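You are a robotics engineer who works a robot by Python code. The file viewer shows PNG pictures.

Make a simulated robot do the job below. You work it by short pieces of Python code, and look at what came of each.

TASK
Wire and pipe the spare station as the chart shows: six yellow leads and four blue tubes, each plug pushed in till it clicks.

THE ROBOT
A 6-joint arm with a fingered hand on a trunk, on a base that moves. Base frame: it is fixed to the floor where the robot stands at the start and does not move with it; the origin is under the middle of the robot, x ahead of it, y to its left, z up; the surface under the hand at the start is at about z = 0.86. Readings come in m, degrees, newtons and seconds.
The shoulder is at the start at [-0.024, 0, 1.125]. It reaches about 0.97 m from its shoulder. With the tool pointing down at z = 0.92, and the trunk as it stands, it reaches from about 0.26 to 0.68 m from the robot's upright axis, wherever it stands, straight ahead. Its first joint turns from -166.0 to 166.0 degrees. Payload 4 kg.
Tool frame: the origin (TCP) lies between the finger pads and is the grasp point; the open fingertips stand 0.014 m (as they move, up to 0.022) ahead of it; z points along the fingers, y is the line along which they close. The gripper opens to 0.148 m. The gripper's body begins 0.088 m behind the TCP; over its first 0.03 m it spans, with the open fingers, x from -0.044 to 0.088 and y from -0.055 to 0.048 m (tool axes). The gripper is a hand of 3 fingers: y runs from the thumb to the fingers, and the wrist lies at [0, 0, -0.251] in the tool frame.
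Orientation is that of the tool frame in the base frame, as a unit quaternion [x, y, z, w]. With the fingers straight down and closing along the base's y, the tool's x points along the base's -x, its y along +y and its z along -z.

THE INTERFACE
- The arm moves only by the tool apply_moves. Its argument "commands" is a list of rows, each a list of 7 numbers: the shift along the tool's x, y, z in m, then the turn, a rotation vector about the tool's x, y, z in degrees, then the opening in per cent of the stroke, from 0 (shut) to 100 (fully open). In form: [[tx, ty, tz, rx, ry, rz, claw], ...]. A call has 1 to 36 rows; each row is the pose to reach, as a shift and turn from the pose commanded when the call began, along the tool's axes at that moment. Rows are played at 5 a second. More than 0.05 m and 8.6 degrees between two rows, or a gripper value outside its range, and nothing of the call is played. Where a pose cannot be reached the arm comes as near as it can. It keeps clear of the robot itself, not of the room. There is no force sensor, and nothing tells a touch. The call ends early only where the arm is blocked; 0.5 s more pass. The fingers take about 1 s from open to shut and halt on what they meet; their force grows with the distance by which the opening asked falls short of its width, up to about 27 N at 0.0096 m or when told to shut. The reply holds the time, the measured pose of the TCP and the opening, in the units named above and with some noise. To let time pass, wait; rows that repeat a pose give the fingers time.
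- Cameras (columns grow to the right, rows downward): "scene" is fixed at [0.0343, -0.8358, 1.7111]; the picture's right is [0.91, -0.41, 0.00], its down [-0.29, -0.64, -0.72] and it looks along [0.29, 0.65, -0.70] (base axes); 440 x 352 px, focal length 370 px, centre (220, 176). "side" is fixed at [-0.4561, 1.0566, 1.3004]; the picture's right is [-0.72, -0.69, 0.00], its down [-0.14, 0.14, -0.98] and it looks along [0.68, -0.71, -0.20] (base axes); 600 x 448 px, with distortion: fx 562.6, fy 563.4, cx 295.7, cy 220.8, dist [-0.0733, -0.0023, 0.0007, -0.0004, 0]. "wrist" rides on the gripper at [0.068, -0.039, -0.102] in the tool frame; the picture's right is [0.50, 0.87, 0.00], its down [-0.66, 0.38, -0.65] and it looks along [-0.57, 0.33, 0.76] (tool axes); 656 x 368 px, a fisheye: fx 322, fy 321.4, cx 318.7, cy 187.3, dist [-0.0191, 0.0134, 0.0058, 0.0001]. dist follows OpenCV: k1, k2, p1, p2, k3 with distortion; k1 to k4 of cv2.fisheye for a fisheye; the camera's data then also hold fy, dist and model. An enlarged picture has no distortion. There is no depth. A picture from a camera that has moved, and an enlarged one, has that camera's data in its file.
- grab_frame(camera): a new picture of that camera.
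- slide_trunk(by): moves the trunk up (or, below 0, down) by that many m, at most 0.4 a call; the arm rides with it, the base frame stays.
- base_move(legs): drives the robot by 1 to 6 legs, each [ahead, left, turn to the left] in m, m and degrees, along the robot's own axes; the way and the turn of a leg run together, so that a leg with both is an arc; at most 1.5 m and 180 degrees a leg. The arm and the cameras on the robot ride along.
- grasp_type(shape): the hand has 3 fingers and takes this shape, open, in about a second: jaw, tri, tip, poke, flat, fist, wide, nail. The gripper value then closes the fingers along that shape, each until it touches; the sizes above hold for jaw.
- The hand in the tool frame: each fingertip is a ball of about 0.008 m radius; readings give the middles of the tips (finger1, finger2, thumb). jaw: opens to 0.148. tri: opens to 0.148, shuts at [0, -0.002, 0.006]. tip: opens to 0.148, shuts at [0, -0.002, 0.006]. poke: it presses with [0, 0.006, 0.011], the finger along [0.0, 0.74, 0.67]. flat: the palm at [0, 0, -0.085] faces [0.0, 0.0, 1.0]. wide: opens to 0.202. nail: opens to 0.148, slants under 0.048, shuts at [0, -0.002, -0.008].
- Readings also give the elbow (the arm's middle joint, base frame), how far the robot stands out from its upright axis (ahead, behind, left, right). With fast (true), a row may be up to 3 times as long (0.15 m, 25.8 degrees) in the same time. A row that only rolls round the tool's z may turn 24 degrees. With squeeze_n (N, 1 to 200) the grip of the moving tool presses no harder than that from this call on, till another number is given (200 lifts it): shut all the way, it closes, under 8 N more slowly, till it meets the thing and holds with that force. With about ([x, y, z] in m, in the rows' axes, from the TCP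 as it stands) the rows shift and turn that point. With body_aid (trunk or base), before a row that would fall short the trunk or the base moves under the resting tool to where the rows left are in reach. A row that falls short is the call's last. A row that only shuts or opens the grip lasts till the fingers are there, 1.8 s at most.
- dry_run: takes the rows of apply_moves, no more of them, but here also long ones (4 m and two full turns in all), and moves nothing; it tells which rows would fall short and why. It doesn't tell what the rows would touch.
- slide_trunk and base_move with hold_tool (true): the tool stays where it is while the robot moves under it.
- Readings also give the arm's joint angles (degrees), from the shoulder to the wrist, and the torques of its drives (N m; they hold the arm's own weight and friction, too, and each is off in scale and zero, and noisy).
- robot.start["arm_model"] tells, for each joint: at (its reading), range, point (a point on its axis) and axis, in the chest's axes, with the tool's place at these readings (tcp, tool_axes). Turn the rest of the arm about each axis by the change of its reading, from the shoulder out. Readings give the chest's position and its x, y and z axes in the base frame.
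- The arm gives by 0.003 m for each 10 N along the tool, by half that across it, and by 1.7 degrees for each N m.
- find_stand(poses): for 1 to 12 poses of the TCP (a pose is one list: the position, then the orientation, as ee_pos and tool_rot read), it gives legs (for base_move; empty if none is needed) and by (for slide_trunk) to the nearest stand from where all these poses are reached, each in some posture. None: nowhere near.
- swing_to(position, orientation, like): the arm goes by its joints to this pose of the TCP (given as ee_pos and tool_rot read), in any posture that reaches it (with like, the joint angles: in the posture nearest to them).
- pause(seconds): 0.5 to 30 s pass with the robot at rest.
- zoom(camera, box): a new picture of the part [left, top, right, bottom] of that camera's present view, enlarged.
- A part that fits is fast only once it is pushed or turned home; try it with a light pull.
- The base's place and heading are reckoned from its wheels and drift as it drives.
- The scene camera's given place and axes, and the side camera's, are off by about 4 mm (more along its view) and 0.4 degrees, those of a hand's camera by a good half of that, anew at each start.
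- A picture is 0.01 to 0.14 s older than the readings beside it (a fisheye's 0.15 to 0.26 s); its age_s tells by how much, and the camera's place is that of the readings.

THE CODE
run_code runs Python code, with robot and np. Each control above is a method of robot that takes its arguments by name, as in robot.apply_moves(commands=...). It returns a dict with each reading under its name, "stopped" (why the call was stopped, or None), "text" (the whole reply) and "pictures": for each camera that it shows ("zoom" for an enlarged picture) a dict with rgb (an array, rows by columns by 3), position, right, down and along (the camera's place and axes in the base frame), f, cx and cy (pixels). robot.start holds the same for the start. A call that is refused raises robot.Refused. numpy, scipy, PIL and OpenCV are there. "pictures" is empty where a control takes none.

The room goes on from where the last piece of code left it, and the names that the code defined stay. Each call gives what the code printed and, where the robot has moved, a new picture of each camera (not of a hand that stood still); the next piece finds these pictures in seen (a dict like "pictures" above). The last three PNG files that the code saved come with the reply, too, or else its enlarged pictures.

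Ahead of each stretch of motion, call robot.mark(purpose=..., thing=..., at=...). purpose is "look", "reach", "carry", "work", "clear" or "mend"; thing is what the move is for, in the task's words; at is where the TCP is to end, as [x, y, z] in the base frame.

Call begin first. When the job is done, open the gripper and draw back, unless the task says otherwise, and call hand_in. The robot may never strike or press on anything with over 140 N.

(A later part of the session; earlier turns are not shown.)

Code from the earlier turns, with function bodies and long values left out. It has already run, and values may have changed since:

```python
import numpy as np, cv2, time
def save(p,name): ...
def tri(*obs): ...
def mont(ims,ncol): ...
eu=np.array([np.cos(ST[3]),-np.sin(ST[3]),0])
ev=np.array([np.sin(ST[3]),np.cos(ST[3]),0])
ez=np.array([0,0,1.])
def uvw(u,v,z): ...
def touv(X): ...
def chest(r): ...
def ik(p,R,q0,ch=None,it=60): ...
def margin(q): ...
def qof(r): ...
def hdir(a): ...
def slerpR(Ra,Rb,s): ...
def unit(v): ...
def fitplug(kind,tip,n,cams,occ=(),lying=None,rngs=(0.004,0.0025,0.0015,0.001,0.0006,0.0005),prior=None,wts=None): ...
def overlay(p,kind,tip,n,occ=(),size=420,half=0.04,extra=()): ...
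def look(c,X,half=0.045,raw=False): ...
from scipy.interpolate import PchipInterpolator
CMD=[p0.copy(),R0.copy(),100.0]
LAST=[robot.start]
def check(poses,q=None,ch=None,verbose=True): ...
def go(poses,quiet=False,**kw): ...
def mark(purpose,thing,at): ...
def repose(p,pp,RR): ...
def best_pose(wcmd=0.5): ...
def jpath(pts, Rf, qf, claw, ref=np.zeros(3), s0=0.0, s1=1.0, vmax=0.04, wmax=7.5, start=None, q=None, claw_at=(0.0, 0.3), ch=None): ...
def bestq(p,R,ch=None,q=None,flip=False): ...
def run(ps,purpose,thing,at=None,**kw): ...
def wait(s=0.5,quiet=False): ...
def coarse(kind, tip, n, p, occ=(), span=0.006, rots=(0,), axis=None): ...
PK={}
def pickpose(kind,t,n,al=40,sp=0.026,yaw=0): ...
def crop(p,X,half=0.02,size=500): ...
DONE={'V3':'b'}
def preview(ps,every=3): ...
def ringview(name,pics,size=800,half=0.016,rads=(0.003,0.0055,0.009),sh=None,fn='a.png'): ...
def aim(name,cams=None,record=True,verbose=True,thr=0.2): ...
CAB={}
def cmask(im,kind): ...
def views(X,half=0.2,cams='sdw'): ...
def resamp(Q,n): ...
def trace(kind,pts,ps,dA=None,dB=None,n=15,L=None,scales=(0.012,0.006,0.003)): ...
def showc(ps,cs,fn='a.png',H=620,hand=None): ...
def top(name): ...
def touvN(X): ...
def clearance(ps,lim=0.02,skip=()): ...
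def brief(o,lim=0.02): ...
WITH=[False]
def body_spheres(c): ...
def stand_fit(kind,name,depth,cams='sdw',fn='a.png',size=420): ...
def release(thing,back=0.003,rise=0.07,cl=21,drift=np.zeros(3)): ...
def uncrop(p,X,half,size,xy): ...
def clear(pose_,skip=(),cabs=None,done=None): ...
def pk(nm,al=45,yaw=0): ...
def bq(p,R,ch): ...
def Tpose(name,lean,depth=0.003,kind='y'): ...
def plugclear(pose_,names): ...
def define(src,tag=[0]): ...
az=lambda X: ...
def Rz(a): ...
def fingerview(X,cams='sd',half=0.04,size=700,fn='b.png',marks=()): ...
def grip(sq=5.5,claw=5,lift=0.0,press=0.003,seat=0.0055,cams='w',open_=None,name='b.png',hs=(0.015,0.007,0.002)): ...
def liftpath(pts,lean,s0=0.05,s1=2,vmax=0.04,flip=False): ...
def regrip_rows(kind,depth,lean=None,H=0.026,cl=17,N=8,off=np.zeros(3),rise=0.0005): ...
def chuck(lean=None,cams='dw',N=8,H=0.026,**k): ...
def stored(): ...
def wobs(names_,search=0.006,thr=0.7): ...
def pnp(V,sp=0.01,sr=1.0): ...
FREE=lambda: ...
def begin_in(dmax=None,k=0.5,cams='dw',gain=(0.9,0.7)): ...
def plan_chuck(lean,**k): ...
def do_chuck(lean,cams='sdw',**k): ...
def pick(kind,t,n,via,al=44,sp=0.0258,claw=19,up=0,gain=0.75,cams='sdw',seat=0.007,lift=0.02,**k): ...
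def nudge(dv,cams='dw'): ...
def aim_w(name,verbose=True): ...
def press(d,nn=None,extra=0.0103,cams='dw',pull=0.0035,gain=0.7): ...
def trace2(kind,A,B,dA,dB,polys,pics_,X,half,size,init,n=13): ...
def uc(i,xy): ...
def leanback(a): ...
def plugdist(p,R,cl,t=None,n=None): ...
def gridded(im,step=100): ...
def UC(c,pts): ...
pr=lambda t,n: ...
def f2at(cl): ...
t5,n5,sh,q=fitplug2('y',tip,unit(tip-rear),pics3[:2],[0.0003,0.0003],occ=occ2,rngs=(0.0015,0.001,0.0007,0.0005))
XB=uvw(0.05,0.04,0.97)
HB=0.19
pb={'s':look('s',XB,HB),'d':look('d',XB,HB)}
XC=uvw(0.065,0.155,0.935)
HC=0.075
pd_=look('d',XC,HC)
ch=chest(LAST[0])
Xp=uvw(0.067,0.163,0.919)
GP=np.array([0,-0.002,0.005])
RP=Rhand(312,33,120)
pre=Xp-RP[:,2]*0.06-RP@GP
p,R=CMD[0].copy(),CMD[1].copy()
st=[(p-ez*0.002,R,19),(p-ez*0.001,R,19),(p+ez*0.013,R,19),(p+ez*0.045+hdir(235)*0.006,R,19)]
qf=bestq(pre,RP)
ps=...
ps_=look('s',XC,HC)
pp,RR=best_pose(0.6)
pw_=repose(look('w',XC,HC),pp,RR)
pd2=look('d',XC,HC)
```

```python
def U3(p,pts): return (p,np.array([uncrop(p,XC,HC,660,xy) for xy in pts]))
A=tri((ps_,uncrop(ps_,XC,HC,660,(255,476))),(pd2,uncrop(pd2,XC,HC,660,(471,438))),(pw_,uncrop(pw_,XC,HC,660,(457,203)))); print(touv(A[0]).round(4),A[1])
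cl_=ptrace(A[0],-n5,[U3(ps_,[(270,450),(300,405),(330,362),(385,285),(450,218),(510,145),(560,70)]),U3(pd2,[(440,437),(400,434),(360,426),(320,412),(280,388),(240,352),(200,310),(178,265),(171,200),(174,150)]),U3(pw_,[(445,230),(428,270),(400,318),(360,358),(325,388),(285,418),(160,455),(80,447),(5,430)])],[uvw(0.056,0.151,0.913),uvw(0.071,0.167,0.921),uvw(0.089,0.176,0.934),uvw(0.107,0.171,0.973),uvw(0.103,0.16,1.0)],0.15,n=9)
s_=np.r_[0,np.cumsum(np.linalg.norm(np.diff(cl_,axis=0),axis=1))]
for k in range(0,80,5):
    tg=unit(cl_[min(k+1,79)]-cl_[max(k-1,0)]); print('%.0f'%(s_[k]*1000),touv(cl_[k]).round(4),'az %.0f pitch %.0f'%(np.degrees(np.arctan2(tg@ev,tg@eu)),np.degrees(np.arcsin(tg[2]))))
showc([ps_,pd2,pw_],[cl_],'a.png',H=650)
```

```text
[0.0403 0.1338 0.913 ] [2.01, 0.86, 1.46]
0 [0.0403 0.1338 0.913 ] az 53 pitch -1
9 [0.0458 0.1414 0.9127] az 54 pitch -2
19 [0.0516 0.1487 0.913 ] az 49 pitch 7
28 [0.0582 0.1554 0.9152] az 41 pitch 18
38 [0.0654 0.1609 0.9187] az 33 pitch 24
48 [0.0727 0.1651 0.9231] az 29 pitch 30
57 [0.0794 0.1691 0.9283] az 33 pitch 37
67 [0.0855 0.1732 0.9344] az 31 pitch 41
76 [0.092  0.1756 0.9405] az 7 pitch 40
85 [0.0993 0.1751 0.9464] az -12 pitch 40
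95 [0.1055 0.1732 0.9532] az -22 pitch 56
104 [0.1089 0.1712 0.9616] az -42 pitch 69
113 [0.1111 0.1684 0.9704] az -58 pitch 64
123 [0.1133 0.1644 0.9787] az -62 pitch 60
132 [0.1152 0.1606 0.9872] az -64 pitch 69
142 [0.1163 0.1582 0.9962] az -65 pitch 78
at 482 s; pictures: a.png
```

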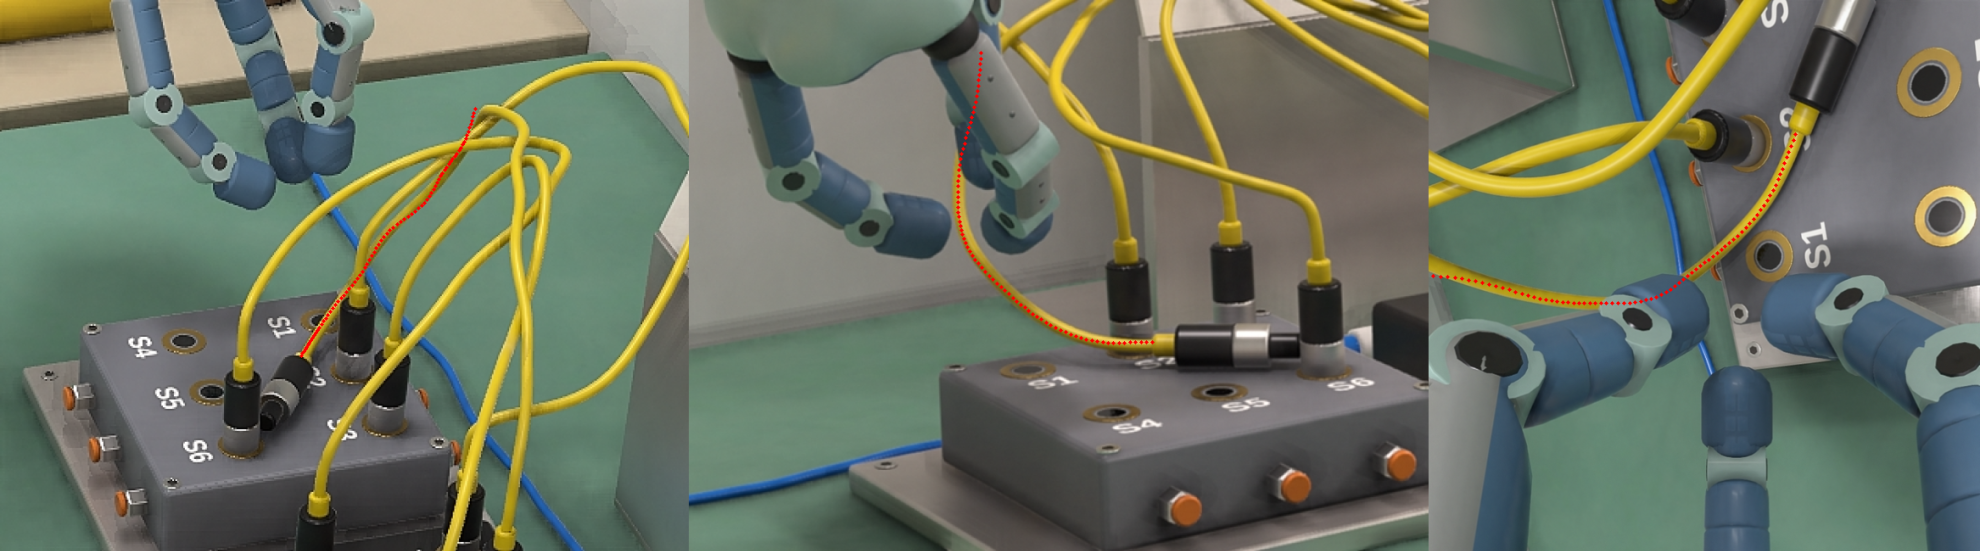

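```python
import inspect
print(touv(CMD[0]),CMD[2]); print(touvN(cl_[::3]).round(4)[:20])
Xc=uvw(.05,.15,.92)
vs=views(Xc,0.1)
showc(vs,[],'a.png',H=620)
vs2=views(uvw(0.02,0.08,.95),0.3,'sd'); showc(vs2,[],'b.png',H=700)
```

```text
[0.04811877 0.1948716  0.97244811] 12.0
[[0.0403 0.1338 0.913 ]
 [0.0437 0.1383 0.9129]
 [0.0469 0.1428 0.9127]
 [0.0504 0.1472 0.9128]
 [0.0541 0.1514 0.9137]
 [0.0582 0.1554 0.9152]
 [0.0625 0.1588 0.9172]
 [0.0669 0.1618 0.9196]
 [0.0712 0.1644 0.9221]
 [0.0754 0.1667 0.925 ]
 [0.0794 0.1691 0.9283]
 [0.0831 0.1716 0.9319]
 [0.0867 0.1739 0.9356]
 [0.0906 0.1754 0.9393]
 [0.0949 0.1757 0.9429]
 [0.0993 0.1751 0.9464]
 [0.1033 0.174  0.9502]
 [0.1063 0.1728 0.9547]
 [0.1083 0.1717 0.9598]
 [0.1098 0.1703 0.9651]]
at 482 s; pictures: a.png, b.png
```

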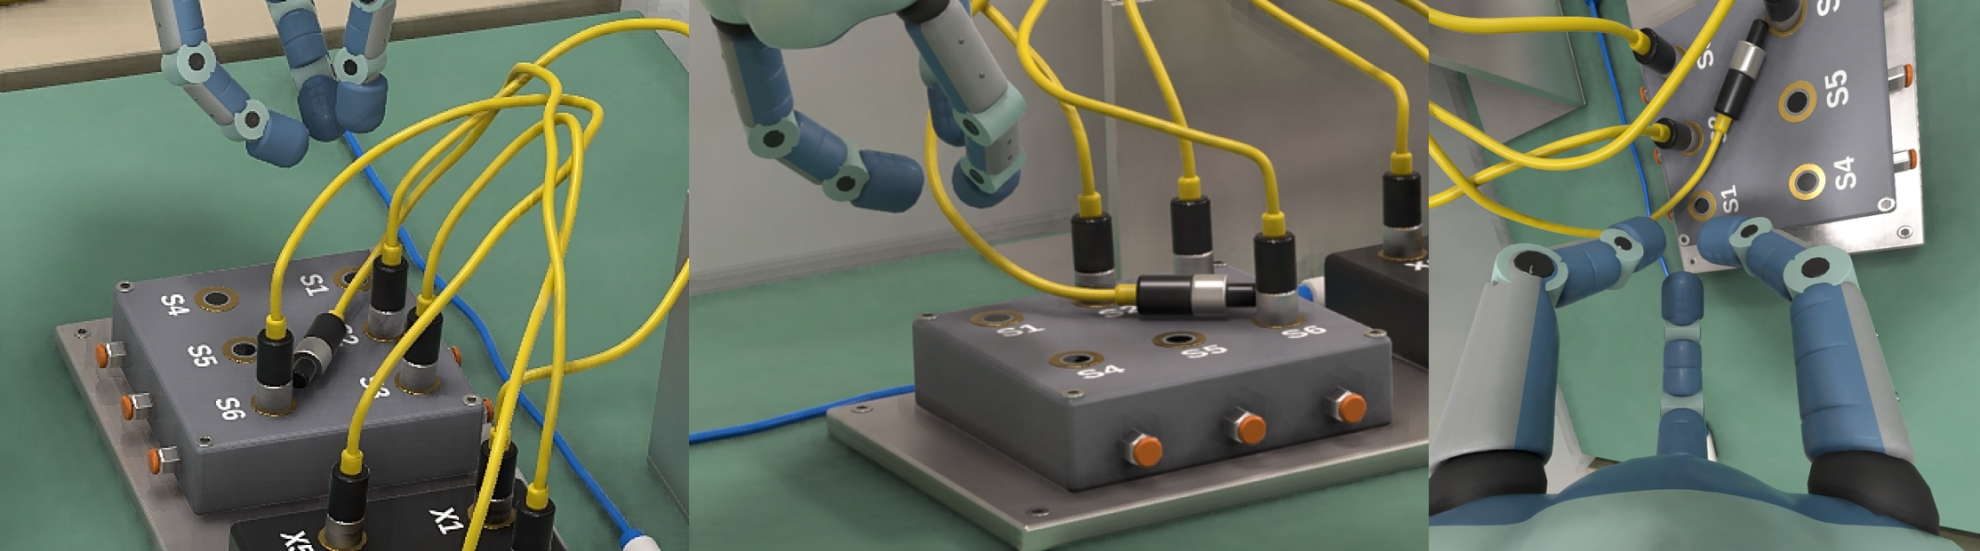

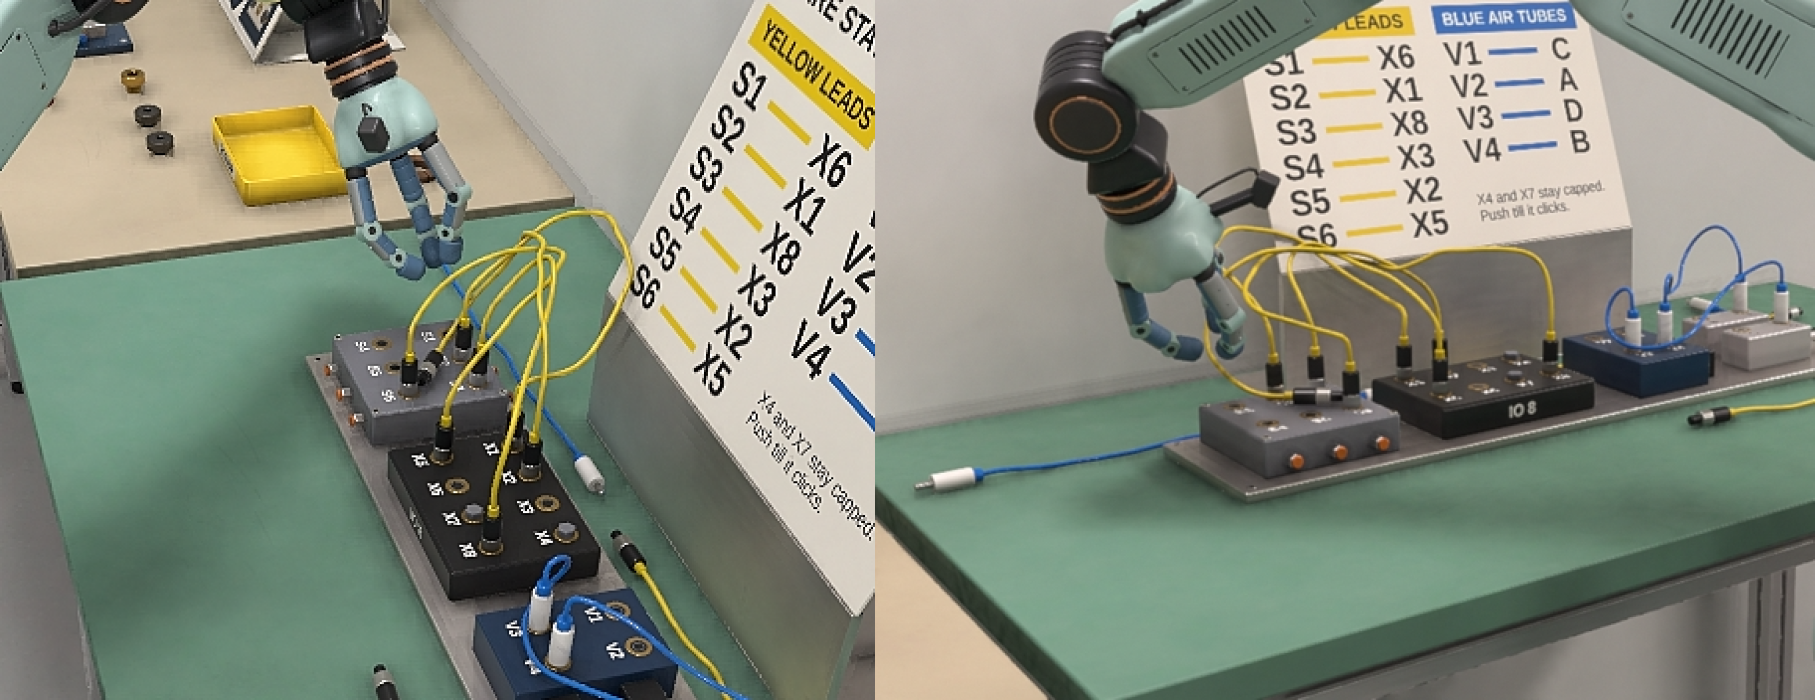

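```python
WITH[0]=False
cab={k:v for k,v in CAB.items() if k!='S5'}
for i in (19,21,23,25):
    Xp=cl_[i]; pp_=Xp-RP@GP
    tg=RP.T@unit(cl_[i+1]-cl_[i-1])
    print(i,touv(Xp).round(4),'tangent in tool',tg.round(2))
    for c in (12,10,2): print('   ',c,brief(clear((pp_,RP,c),cabs=cab),0.025))
    o=clear((pp_,RP,11),cabs={'own':cl_}); print('   own %.1f'%(o['cown']*1000))
print((RP.T@(cl_[22]-RP@GP-CMD[0])).round(4))
showc(vs,[cl_[:45],cl_[22:23]],'a.png')
```

```text
19 [0.064  0.1599 0.918 ] tangent in tool [-0.86 -0.33 -0.38]
    12 S -5 cX5 1 cX1 4 pS2 6
    10 S -4 cX5 1 cX1 4 pS2 6
    2 S -2 cX5 3 cX1 5 pS2 8
   own -1.7
21 [0.0669 0.1618 0.9196] tangent in tool [-0.84 -0.39 -0.38]
    12 S -3 cX5 3 cX1 5 pS2 9
    10 S -2 cX5 3 cX1 6 pS2 9
    2 S -0 cX5 4 cX1 7 pS2 11
   own -2.4
23 [0.0698 0.1636 0.9213] tangent in tool [-0.81 -0.44 -0.39]
    12 S -1 cX5 4 cX1 7 pS2 12
    10 S -1 cX5 4 cX1 7 pS2 12
    2 S 1 cX5 6 cX1 8 pS2 14
   own -3.1
25 [0.0727 0.1651 0.9231] tangent in tool [-0.78 -0.46 -0.41]
    12 S 1 cX5 6 cX1 8 pS2 15
    10 S 1 cX5 6 cX1 8 pS2 15
    2 S 3 cX5 7 cX1 10 pS2 16
   own -3.5
[-0.0007 -0.0017  0.0593]
at 482 s; pictures: a.png
```

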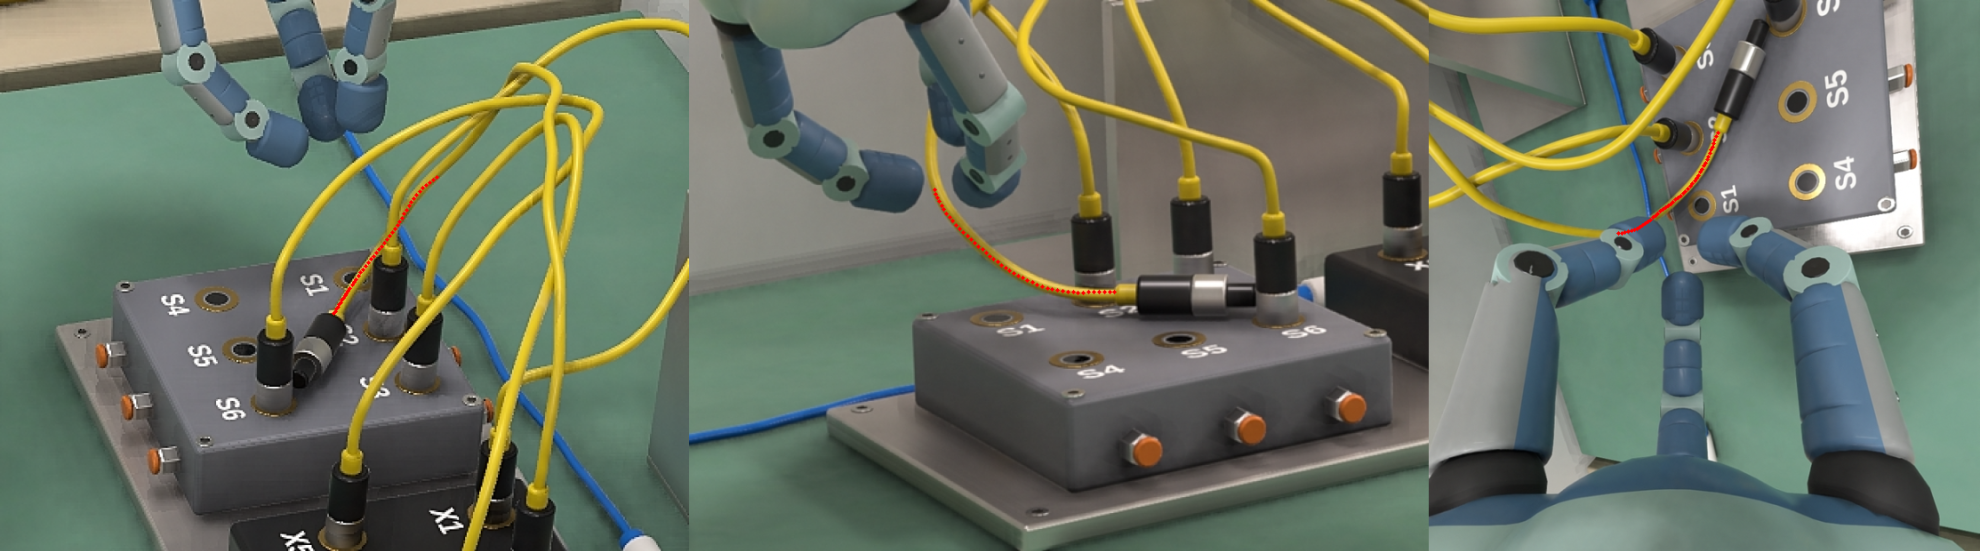

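```python
res=[]; q0=qof(LAST[0]); ch=chest(LAST[0])
for i in (21,23,25,27,29):
    tw=unit(cl_[i+1]-cl_[i-1])
    for tilt in (20,26,32,38):
        for taz in (90,105,120,135,150,165,180):
            for th in range(250,360,3):
                R=Rhand(th,tilt,taz); tg=R.T@tw; a=np.degrees(np.arctan2(tg[1],tg[0]))%60; a=min(a,60-a)
                if a>1.6: continue
                pp_=cl_[i]-R@GP; q,e=ik(pp_,R,q0,ch)
                if e>1e-3 or margin(q)<5: continue
                o=clear((pp_,R,10),cabs=cab); own=clear((pp_,R,10),cabs={'own':cl_[i+12:]})['cown']
                res.append((round(min(o['S']*1000+3,o['cX5']*1000,o['cX1']*1000,o['pS2']*1000,own*1000+5),1),i,th,tilt,taz,round(np.degrees(np.arcsin(tg[2]))),round(np.degrees(np.arctan2(tg[1],tg[0]))%180),brief(o,0.015),round(own*1000),round(margin(q))))
res.sort(key=lambda x:-x[0])
for i in (21,23,25,27,29):
    for r_ in [x for x in res if x[1]==i][:6]: print(r_)
```

```text
(np.float64(0.9), 21, 352, 20, 120, -25, 60, 'S -1 cX5 1 pS2 3 cX1 13', -4, 48)
(np.float64(0.9), 21, 355, 26, 150, -12, 61, 'S -2 pS2 1 cX5 4', -2, 61)
(np.float64(0.4), 21, 355, 26, 165, -7, 58, 'S -1 pS2 0 cX5 3 cX1 14', -1, 55)
(np.float64(0.2), 21, 352, 26, 135, -17, 60, 'S -3 pS2 3 cX5 7', -2, 59)
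(np.float64(0.2), 21, 355, 32, 165, -2, 59, 'S -2 pS2 0 cX5 8', -1, 51)
(np.float64(-0.1), 21, 349, 26, 105, -30, 61, 'S -3 pS2 4 cX5 7 cX1 14', -5, 41)
(np.float64(2.0), 23, 349, 26, 135, -19, 60, 'S -1 pS2 4 cX5 9 cX1 15', -1, 61)
(np.float64(2.0), 23, 352, 26, 150, -13, 60, 'S -0 pS2 2 cX5 6 cX1 14', -1, 62)
(np.float64(1.6), 23, 346, 26, 120, -25, 59, 'S -1 pS2 5 cX5 10', -1, 50)
(np.float64(1.4), 23, 352, 32, 150, -9, 61, 'S -2 pS2 2 cX5 11', -2, 60)
(np.float64(1.3), 23, 352, 20, 135, -21, 61, 'S 1 cX5 1 pS2 2 cX1 12', -1, 51)
(np.float64(1.2), 23, 352, 32, 165, -4, 58, 'S 0 pS2 1 cX5 9 cX1 15', 0, 52)
(np.float64(4.0), 25, 346, 26, 135, -20, 59, 'S 1 pS2 5 cX5 10 cX1 15', -1, 60)
(np.float64(3.2), 25, 349, 32, 150, -11, 60, 'S 0 pS2 3 cX5 13', -1, 61)
(np.float64(3.0), 25, 349, 26, 150, -15, 59, 'S 2 pS2 3 cX5 7 cX1 14', -1, 63)
(np.float64(2.7), 25, 346, 26, 120, -27, 61, 'S 0 pS2 6 cX5 10 cX1 14', -2, 50)
(np.float64(2.4), 25, 349, 20, 135, -23, 60, 'S 3 cX5 3 pS2 3 cX1 12', -3, 54)
(np.float64(2.4), 25, 346, 32, 135, -18, 61, 'S -1 pS2 5', -2, 59)
(np.float64(3.9), 27, 346, 38, 150, -10, 59, 'S 2 pS2 5', -1, 59)
(np.float64(3.6), 27, 343, 32, 135, -20, 59, 'S 2 pS2 7', -1, 58)
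(np.float64(3.4), 27, 346, 26, 135, -23, 60, 'S 3 pS2 5 cX5 10 cX1 13', -2, 60)
(np.float64(3.2), 27, 349, 32, 150, -14, 61, 'S 2 pS2 3 cX5 12 cX1 13', -2, 61)
(np.float64(3.0), 27, 349, 26, 150, -18, 60, 'pS2 3 S 4 cX5 7 cX1 12', -1, 64)
(np.float64(3.0), 27, 274, 38, 105, -34, 1, 'S 2 cX5 3 cX1 9 pS2 10', 7, 29)
(np.float64(4.6), 29, 271, 38, 105, -37, 179, 'S 4 cX5 5 cX1 11 pS2 13', 7, 28)
(np.float64(2.8), 29, 346, 38, 150, -13, 59, 'S 4 pS2 5 cX1 15', -2, 60)
(np.float64(2.2), 29, 349, 26, 150, -21, 59, 'pS2 3 cX5 6 S 6 cX1 10', -3, 65)
(np.float64(2.2), 29, 343, 32, 135, -23, 59, 'S 4 pS2 7', -3, 58)
(np.float64(2.0), 29, 349, 32, 150, -17, 61, 'pS2 3 S 5 cX5 11 cX1 12', -3, 62)
(np.float64(1.7), 29, 337, 38, 120, -28, 60, 'S 2 pS2 11', -3, 43)
at 482 s; pictures: none, as the robot has not moved
```

```python
def pickmap(spots,azs,al=44,pitch=0):
    for (u,v,z) in spots:
        row=[]
        for a in azs:
            n=hdir(a); t=uvw(u,v,z)+n*0.036; pg,R,pin,nh=pickpose('y',t,n,al+pitch,0.026)
            q=bestq(pg,R)
            if q is None: row.append('%d:--'%a); continue
            o=clear((pg,R,19),cabs=cab); o.pop('table'); 
            if z>0.9: o.pop('S')
            k=min(o,key=o.get); row.append('%d:%s%.0f(m%.0f)'%(a,k,o[k]*1000,margin(q)))
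        print((u,v,z),' '.join(row))
print(PK.get('zmax'))
pickmap([(-.04,.25,.867),(0,.26,.867),(.04,.26,.867),(.08,.26,.867),(.13,.22,.867),(.14,.16,.867),(.02,.17,.9116)],range(0,360,20))
```

```text
None
(-0.04, 0.25, 0.867) 0:plate-7(m36) 20:plate-7(m25) 40:-- 60:S-15(m27) 80:S-12(m38) 100:S-2(m50) 120:plate-5(m53) 140:cX5-18(m36) 160:cX1-9(m16) 180:-- 200:-- 220:-- 240:-- 260:-- 280:plate18(m18) 300:plate13(m36) 320:plate6(m51) 340:plate-0(m48)
(0, 0.26, 0.867) 0:plate-1(m43) 20:plate-4(m27) 40:-- 60:S-9(m36) 80:S-5(m46) 100:cX5-8(m60) 120:cX5-15(m48) 140:cX1-34(m28) 160:-- 180:-- 200:-- 220:-- 240:-- 260:-- 280:-- 300:plate23(m32) 320:plate16(m50) 340:plate6(m56)
(0.04, 0.26, 0.867) 0:plate-1(m49) 20:plate-4(m27) 40:-- 60:S-9(m45) 80:cX5-9(m55) 100:cX5-28(m61) 120:cX5-30(m42) 140:-- 160:-- 180:-- 200:-- 220:-- 240:-- 260:-- 280:-- 300:plate23(m29) 320:plate16(m49) 340:plate6(m62)
(0.08, 0.26, 0.867) 0:plate-1(m56) 20:plate-4(m30) 40:-- 60:S-7(m53) 80:cX5-28(m65) 100:cX5-33(m57) 120:cX1-44(m30) 140:-- 160:-- 180:-- 200:-- 220:-- 240:-- 260:-- 280:-- 300:-- 320:plate16(m48) 340:plate6(m65)
(0.13, 0.22, 0.867) 0:S-16(m59) 20:cX1-7(m22) 40:cX5-21(m27) 60:cX1-24(m61) 80:cX5-25(m64) 100:chart-43(m46) 120:-- 140:-- 160:-- 180:-- 200:-- 220:-- 240:-- 260:-- 280:-- 300:-- 320:plate-7(m51) 340:S-6(m64)
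(0.14, 0.16, 0.867) 0:pS2-17(m53) 20:-- 40:S-18(m37) 60:cX5-33(m59) 80:stand-15(m64) 100:chart-52(m45) 120:-- 140:-- 160:-- 180:-- 200:-- 220:-- 240:-- 260:-- 280:-- 300:S-15(m35) 320:cX5-18(m58) 340:S-16(m64)
(0.02, 0.17, 0.9116) 0:pS626(m32) 20:pS66(m11) 40:cX5-2(m10) 60:cX50(m33) 80:pS2-8(m44) 100:pS2-9(m58) 120:cX1-2(m41) 140:chart-23(m23) 160:-- 180:-- 200:-- 220:-- 240:-- 260:-- 280:cX521(m24) 300:pS220(m41) 320:pS219(m56) 340:pS222(m42)
at 482 s; pictures: none, as the robot has not moved
```

```python
RQ=Rhand(346,28,138); i0=25; Xp=cl_[i0]; pq=Xp-RQ@np.array([0,0,0.0062]); print((RQ.T@unit(cl_[i0+1]-cl_[i0-1])).round(2), touv(pq).round(4))
# cable runs at tool az 60: finger 2 on one side, finger 1 and thumb on the other -> centre 2 mm toward finger 2
e2=np.array([np.cos(np.radians(150)),np.sin(np.radians(150)),0]); pq=pq-RQ@e2*0.002
p0,R0=CMD[0].copy(),CMD[1].copy(); ps=[]
hs=[0.054,0.046,0.037,0.028,0.019,0.011,0.005,0.0015,0]; ks=[0.15,0.38,0.6,0.82,1,1,1,1,1]
for h,k in zip(hs,ks):
    R=slerpR(R0,RQ,k); ps.append((pq-RQ[:,2]*h+(p0-(pq-RQ[:,2]*0.06))*(1-k),R,11))
check(ps)
for p,R,c in ps: print(touv(p).round(3),brief(clear((p,R,c),cabs=dict(cab,own=cl_)),0.012))
```

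```text
[-0.49 -0.81 -0.31] [0.0705 0.1671 0.9285]
rows 9 margin 44 maxstep 7 err 0.0000 q end [ -28.   44.   78.  -40.   53. -104.] min|q6| 53
[0.05  0.191 0.969] 
[0.054 0.186 0.964] 
[0.057 0.181 0.958] 
[0.061 0.176 0.952] cown 10
[0.064 0.171 0.946] cown 4 pS2 11 cX5 11
[0.067 0.169 0.939] cown 0 pS2 7 cX5 9
[0.069 0.167 0.934] cown 0 pS2 4 S 7 cX5 8
[0.07  0.166 0.931] cown -0 pS2 3 S 4 cX5 9 cX1 12
[0.071 0.165 0.929] cown -1 pS2 2 S 3 cX5 9 cX1 12
at 482 s; pictures: none, as the robot has not moved
```

```python
RQ=Rhand(344,30,136); Xp=cl_[26]; print((RQ.T@unit(cl_[27]-cl_[25])).round(2)); GQ=np.array([0,0,0.0058])+e2*0.004; pq=Xp-RQ@GQ
ps=[]
for h,k in zip(hs,ks):
    R=slerpR(R0,RQ,k); ps.append((pq-RQ[:,2]*h+(p0-(pq-RQ[:,2]*0.06))*(1-k),R,12))
for p,R,c in ps[4:]: print(touv(p).round(3),brief(clear((p,R,c),cabs=dict(cab,own=cl_)),0.012))
o=clear(ps[-1],cabs=cab)
if o['pS2']>-0.001 and o['S']>0:
    r=run(ps,'mend','yellow lead of S5',squeeze_n=10)
    vs=views(Xp,0.05); showc(vs,[cl_[26:27]],'a.png')
```

```text
[-0.5  -0.8  -0.33]
[0.066 0.171 0.947] cown 5 pS2 10
[0.069 0.168 0.94 ] cown 2 pS2 6 cX5 11
[0.071 0.166 0.935] cown 3 pS2 4 S 8 cX5 9 cX1 11
[0.072 0.165 0.932] cown 2 pS2 2 S 5 cX5 9 cX1 11
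[0.073 0.164 0.931] cown 1 pS2 1 S 4 cX5 9 cX1 11
rows 9 margin 44 maxstep 6 err 0.0000 q end [ -28.   44.   77.  -42.   55. -101.] min|q6| 55
t 484.3 stop None uvz [0.0739 0.1642 0.9304] err(world mm) [ 1.3 -0.4 -0.4] rot [ 0.18 -0.03  0.05] gap 0.018
  tips [[14.7, 7.5, 6.8], [-14.3, 8.3, 5.8], [0.4, -17.3, 5.6]] q [-28.3, 44.5, 0.0, 76.7, -41.7, 54.9, -101.4] tq [-1.95, -22.65, -0.16, -6.56, -0.44, 0.26, 0.02]
at 484 s; pictures: scene, wrist, side, a.png
```

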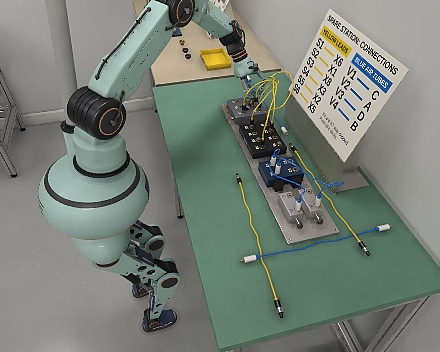

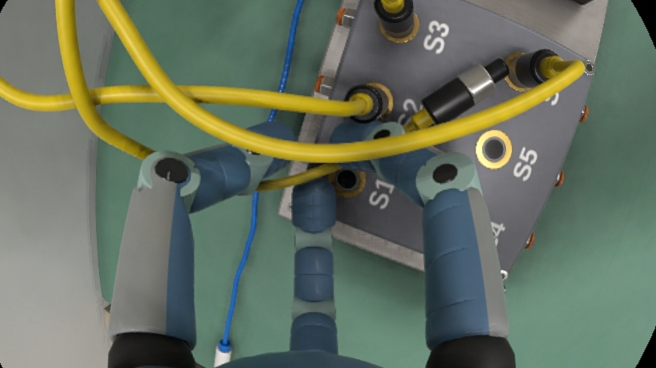

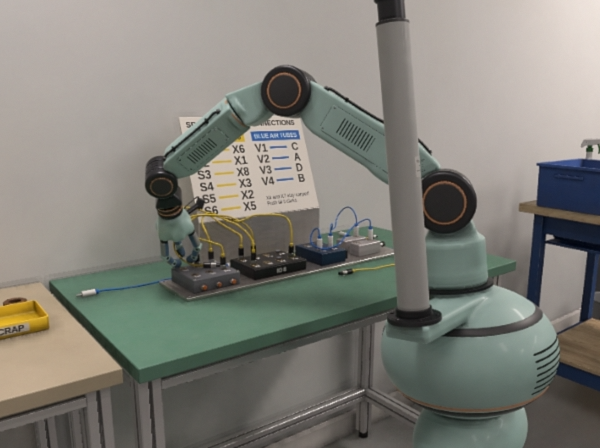

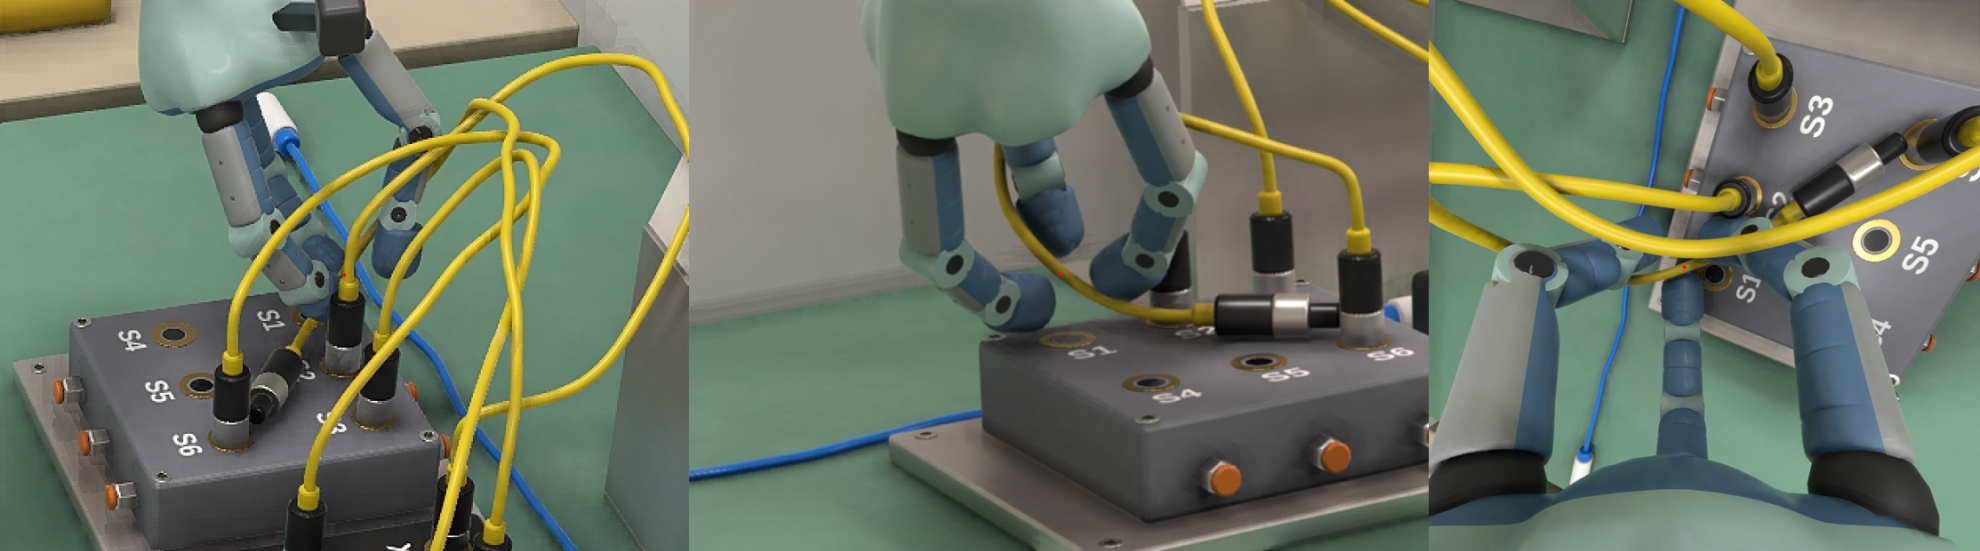

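```python
mark('mend','yellow lead of S5',CMD[0]); r=go([(CMD[0]+CMD[1][:,2]*0.001,CMD[1],0)],squeeze_n=8)
vs=views(Xp,0.05); showc(vs,[],'a.png')
```

```text
t 485.0 stop None uvz [0.0736 0.1625 0.93  ] err(world mm) [ 0.4 -1.6  0.1] rot [0.27 0.03 0.05] gap 0.004
  tips [[10.1, 5.4, 6.7], [-9.4, 5.9, 7.4], [-0.5, -10.9, 5.8]] q [-28.3, 44.5, 0.0, 76.9, -41.8, 54.7, -101.2] tq [-1.32, -23.25, -0.35, -6.79, -0.4, 0.24, 0.03]
at 485 s; pictures: scene, wrist, side, a.png
```

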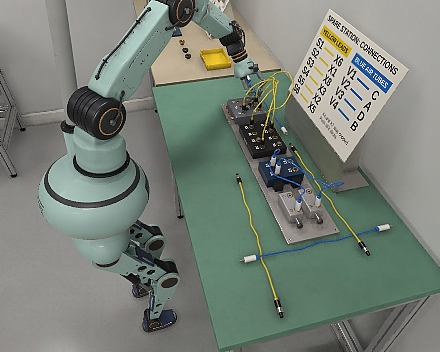

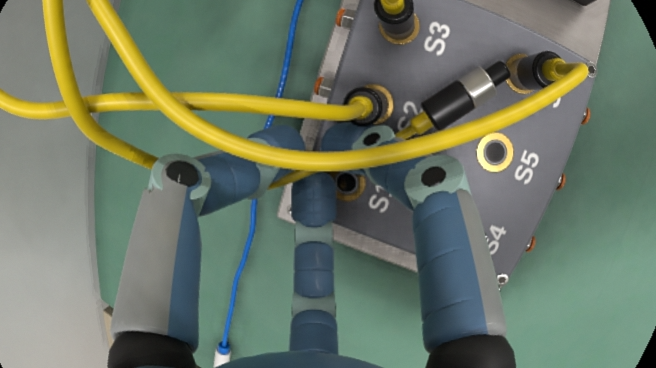

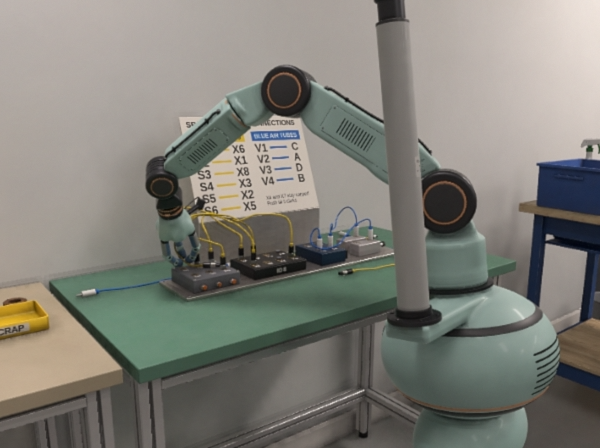

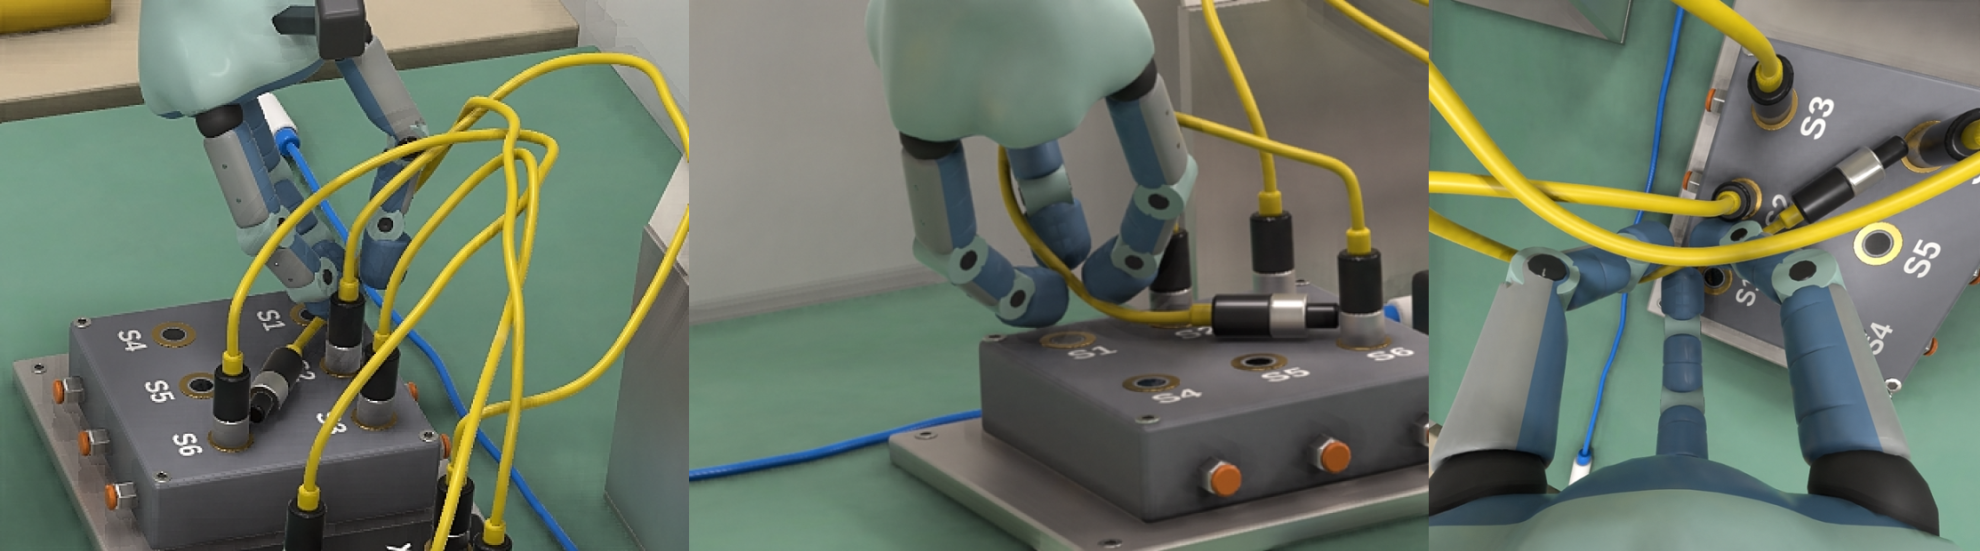

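```python
def ppath(keys,n_per,ref=None):
    ref=GQ if ref is None else ref
    pts=np.array([CMD[0]+CMD[1]@ref]+[k[0] for k in keys]); Rs=[CMD[1]]+[k[1] for k in keys]; tt=np.r_[0,np.cumsum(n_per)]; f=PchipInterpolator(tt,pts); out=[]
    for j in range(1,tt[-1]+1):
        i=min(np.searchsorted(tt,j)-1,len(keys)-1); R=slerpR(Rs[i],Rs[i+1],(j-tt[i])/(tt[i+1]-tt[i])); out.append((f(j)-R@ref,R,CMD[2]))
    return out
ps=ppath([(uvw(.077,.185,.934),Rhand(338,29,134)),(uvw(.074,.203,.962),Rhand(310,26,122))],[3,5])
check(ps); clearance(ps,skip=('cS5',))
r=run(ps,'mend','yellow lead of S5'); 
vs=views(uvw(.05,.17,.94),0.09); showc(vs,[],'a.png')
```

```text
rows 8 margin 43 maxstep 4 err 0.0000 q end [-30.  49.  58. -31.  72. -79.] min|q6| 57
clear mm(row): pS2 7(0) S 8(0) cX5 13(0) cX1 14(0)
rows 8 margin 43 maxstep 4 err 0.0000 q end [-30.  49.  58. -31.  72. -79.] min|q6| 57
t 487.1 stop None uvz [0.0713 0.2035 0.9678] err(world mm) [ 0.4  1.8 -0.5] rot [-0.13  0.12 -0.37] gap 0.0
  tips [[6.6, 1.1, 6.8], [-8.6, 5.7, 7.9], [0.4, -7.0, 7.0]] q [-30.2, 49.9, 0.0, 57.8, -31.3, 72.3, -79.0] tq [-1.79, -24.14, 0.26, -7.27, -0.29, 0.21, -0.01]
at 487 s; pictures: scene, wrist, side, a.png
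```

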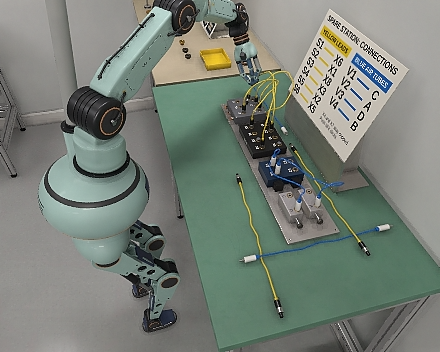

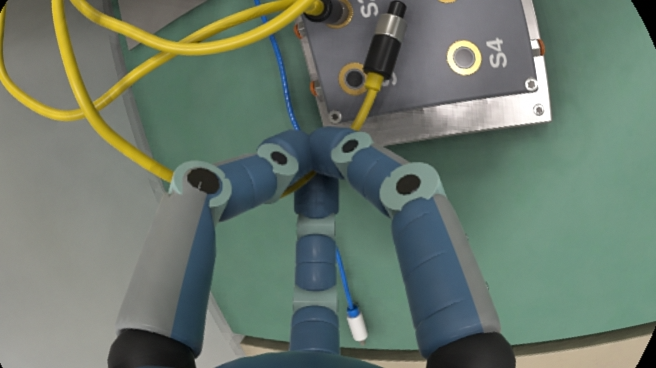

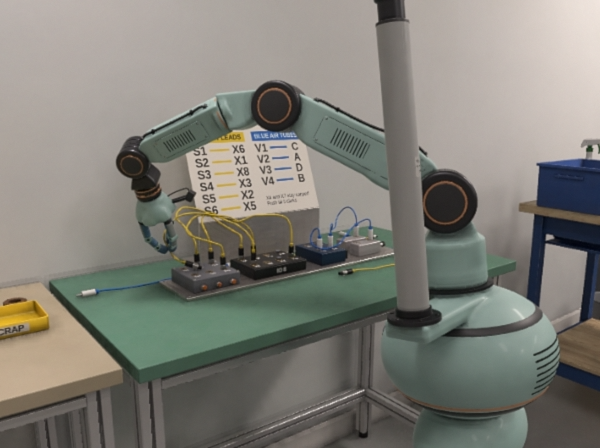

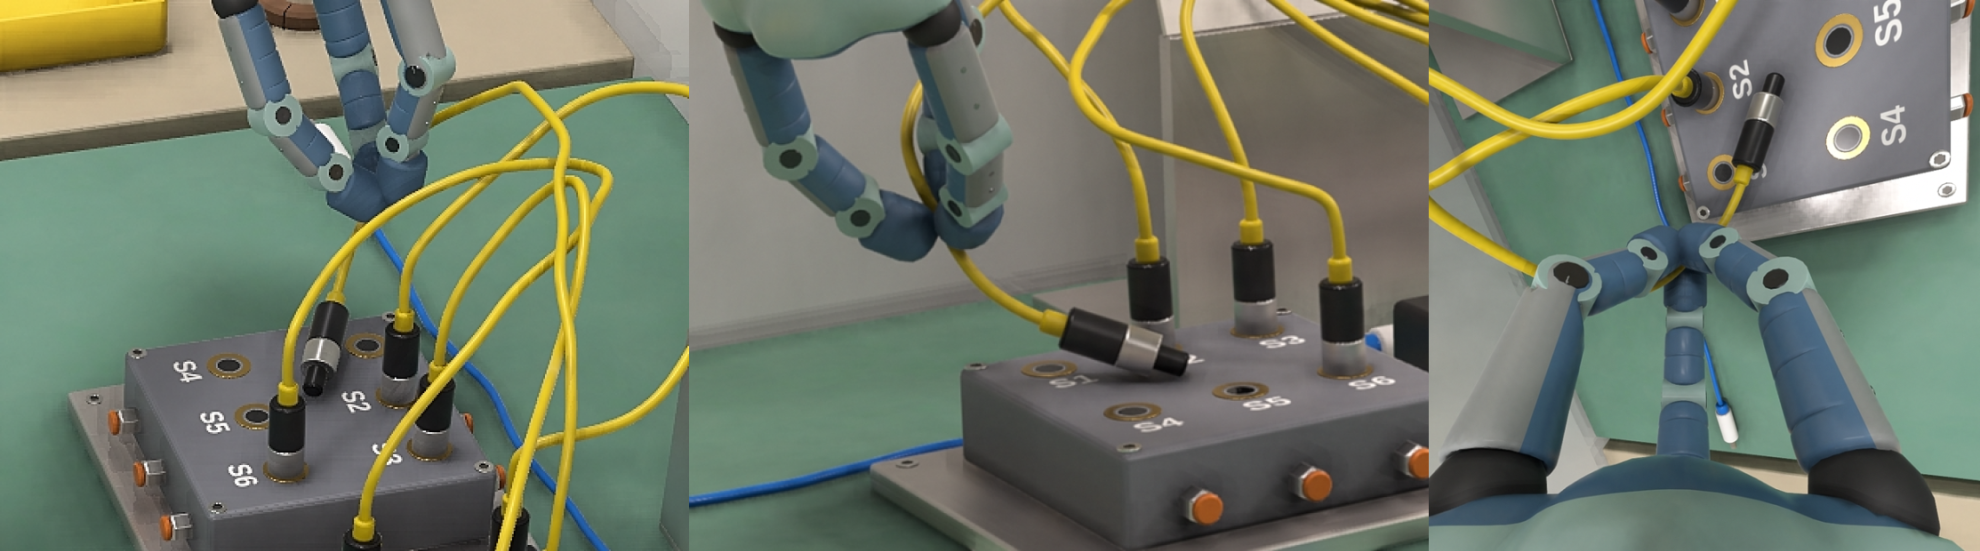

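```python
ps=ppath([(uvw(.06,.218,.988),Rhand(285,23,112)),(uvw(.035,.226,.995),Rhand(255,18,100)),(uvw(.015,.228,.985),Rhand(228,14,90))],[4,5,4])
check(ps); clearance(ps,skip=('cS5',))
r=run(ps,'mend','yellow lead of S5'); wait(0.5,True)
vs=views(uvw(.02,.19,.96),0.12); showc(vs,[],'a.png')
```

```text
rows 13 margin 32 maxstep 7 err 0.0000 q end [-30.  46.  58. -15.  79.  -4.] min|q6| 75
clear mm(row): 
rows 13 margin 32 maxstep 7 err 0.0000 q end [-30.  46.  58. -15.  79.  -4.] min|q6| 75
t 490.2 stop None uvz [0.0103 0.2312 0.9909] err(world mm) [-0.6  1.1  0.5] rot [ 0.12 -0.02 -0.13] gap 0.0
  tips [[6.6, 1.1, 6.8], [-8.2, 6.4, 7.6], [0.4, -7.0, 7.0]] q [-30.2, 46.4, 0.0, 57.6, -14.7, 78.7, -4.4] tq [-2.28, -23.86, 0.05, -6.81, -0.1, 0.29, 0.1]
at 491 s; pictures: scene, wrist, side, a.png
```

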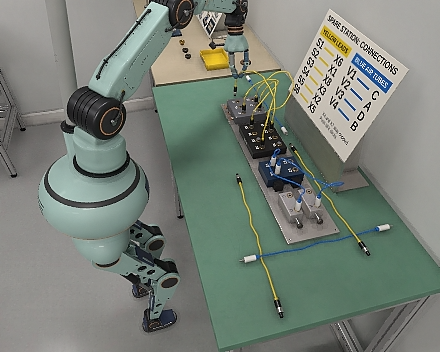

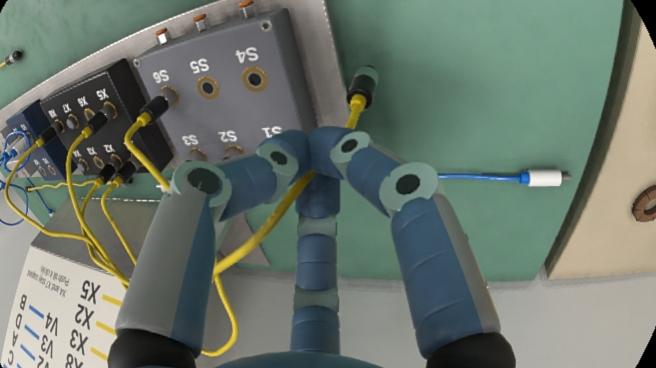

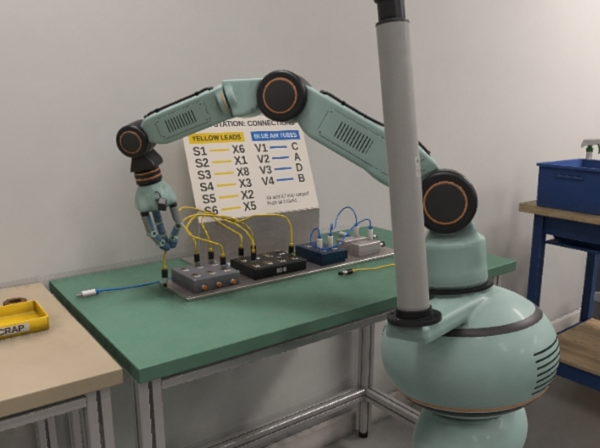

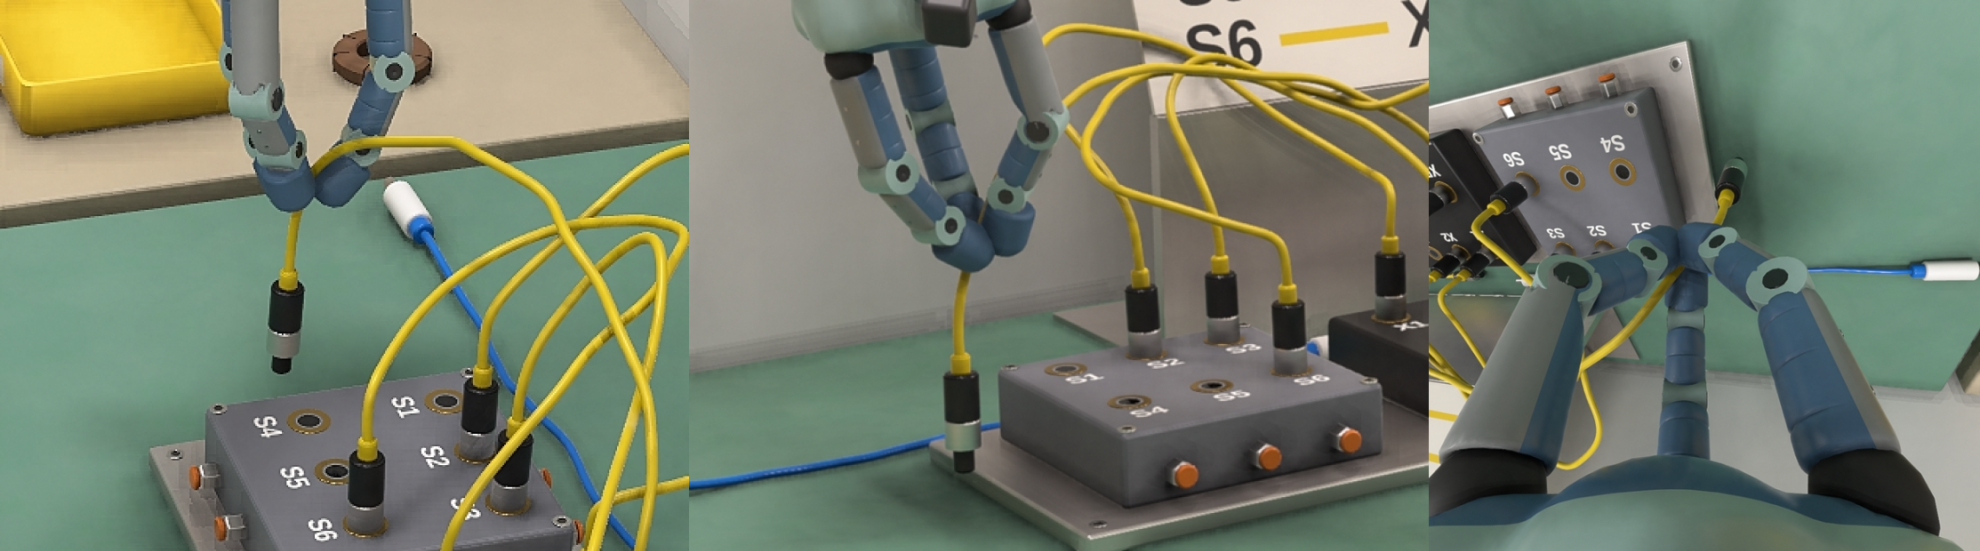

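```python
define('''
def hangfit(t,n,cams='sd',fn='b.png',extra=(),span=0.006,half=0.036):
    ps=[look(c,t-n*0.02,half) for c in cams]
    for p in ps:
        b=coarse('y',t,n,p,span=span,rots=np.arange(-8,9,2)); t,n=b[1],b[2]
    t,n,q=fitplug('y',t,n,ps,rngs=(0.002,0.0012,0.0008,0.0005,0.0004))
    print('tip',touv(t).round(4),'n uv',np.round([n@eu,n@ev],3),q); HELD.update(kind='y',pics=dict(zip(cams,ps)),tw=t,nw=n,sh={c:np.zeros(3) for c in cams})
    save(mont([overlay(p,'y',t,n,size=520,extra=extra) for p in ps],len(ps)),fn); return t,n
''')
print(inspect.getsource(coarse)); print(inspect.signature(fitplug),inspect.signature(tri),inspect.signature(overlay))
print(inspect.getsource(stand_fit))
```

```text
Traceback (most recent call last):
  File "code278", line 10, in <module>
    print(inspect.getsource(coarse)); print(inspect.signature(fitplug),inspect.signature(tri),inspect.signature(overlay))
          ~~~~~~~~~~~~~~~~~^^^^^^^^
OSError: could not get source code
at 491 s; pictures: none, as the robot has not moved
```

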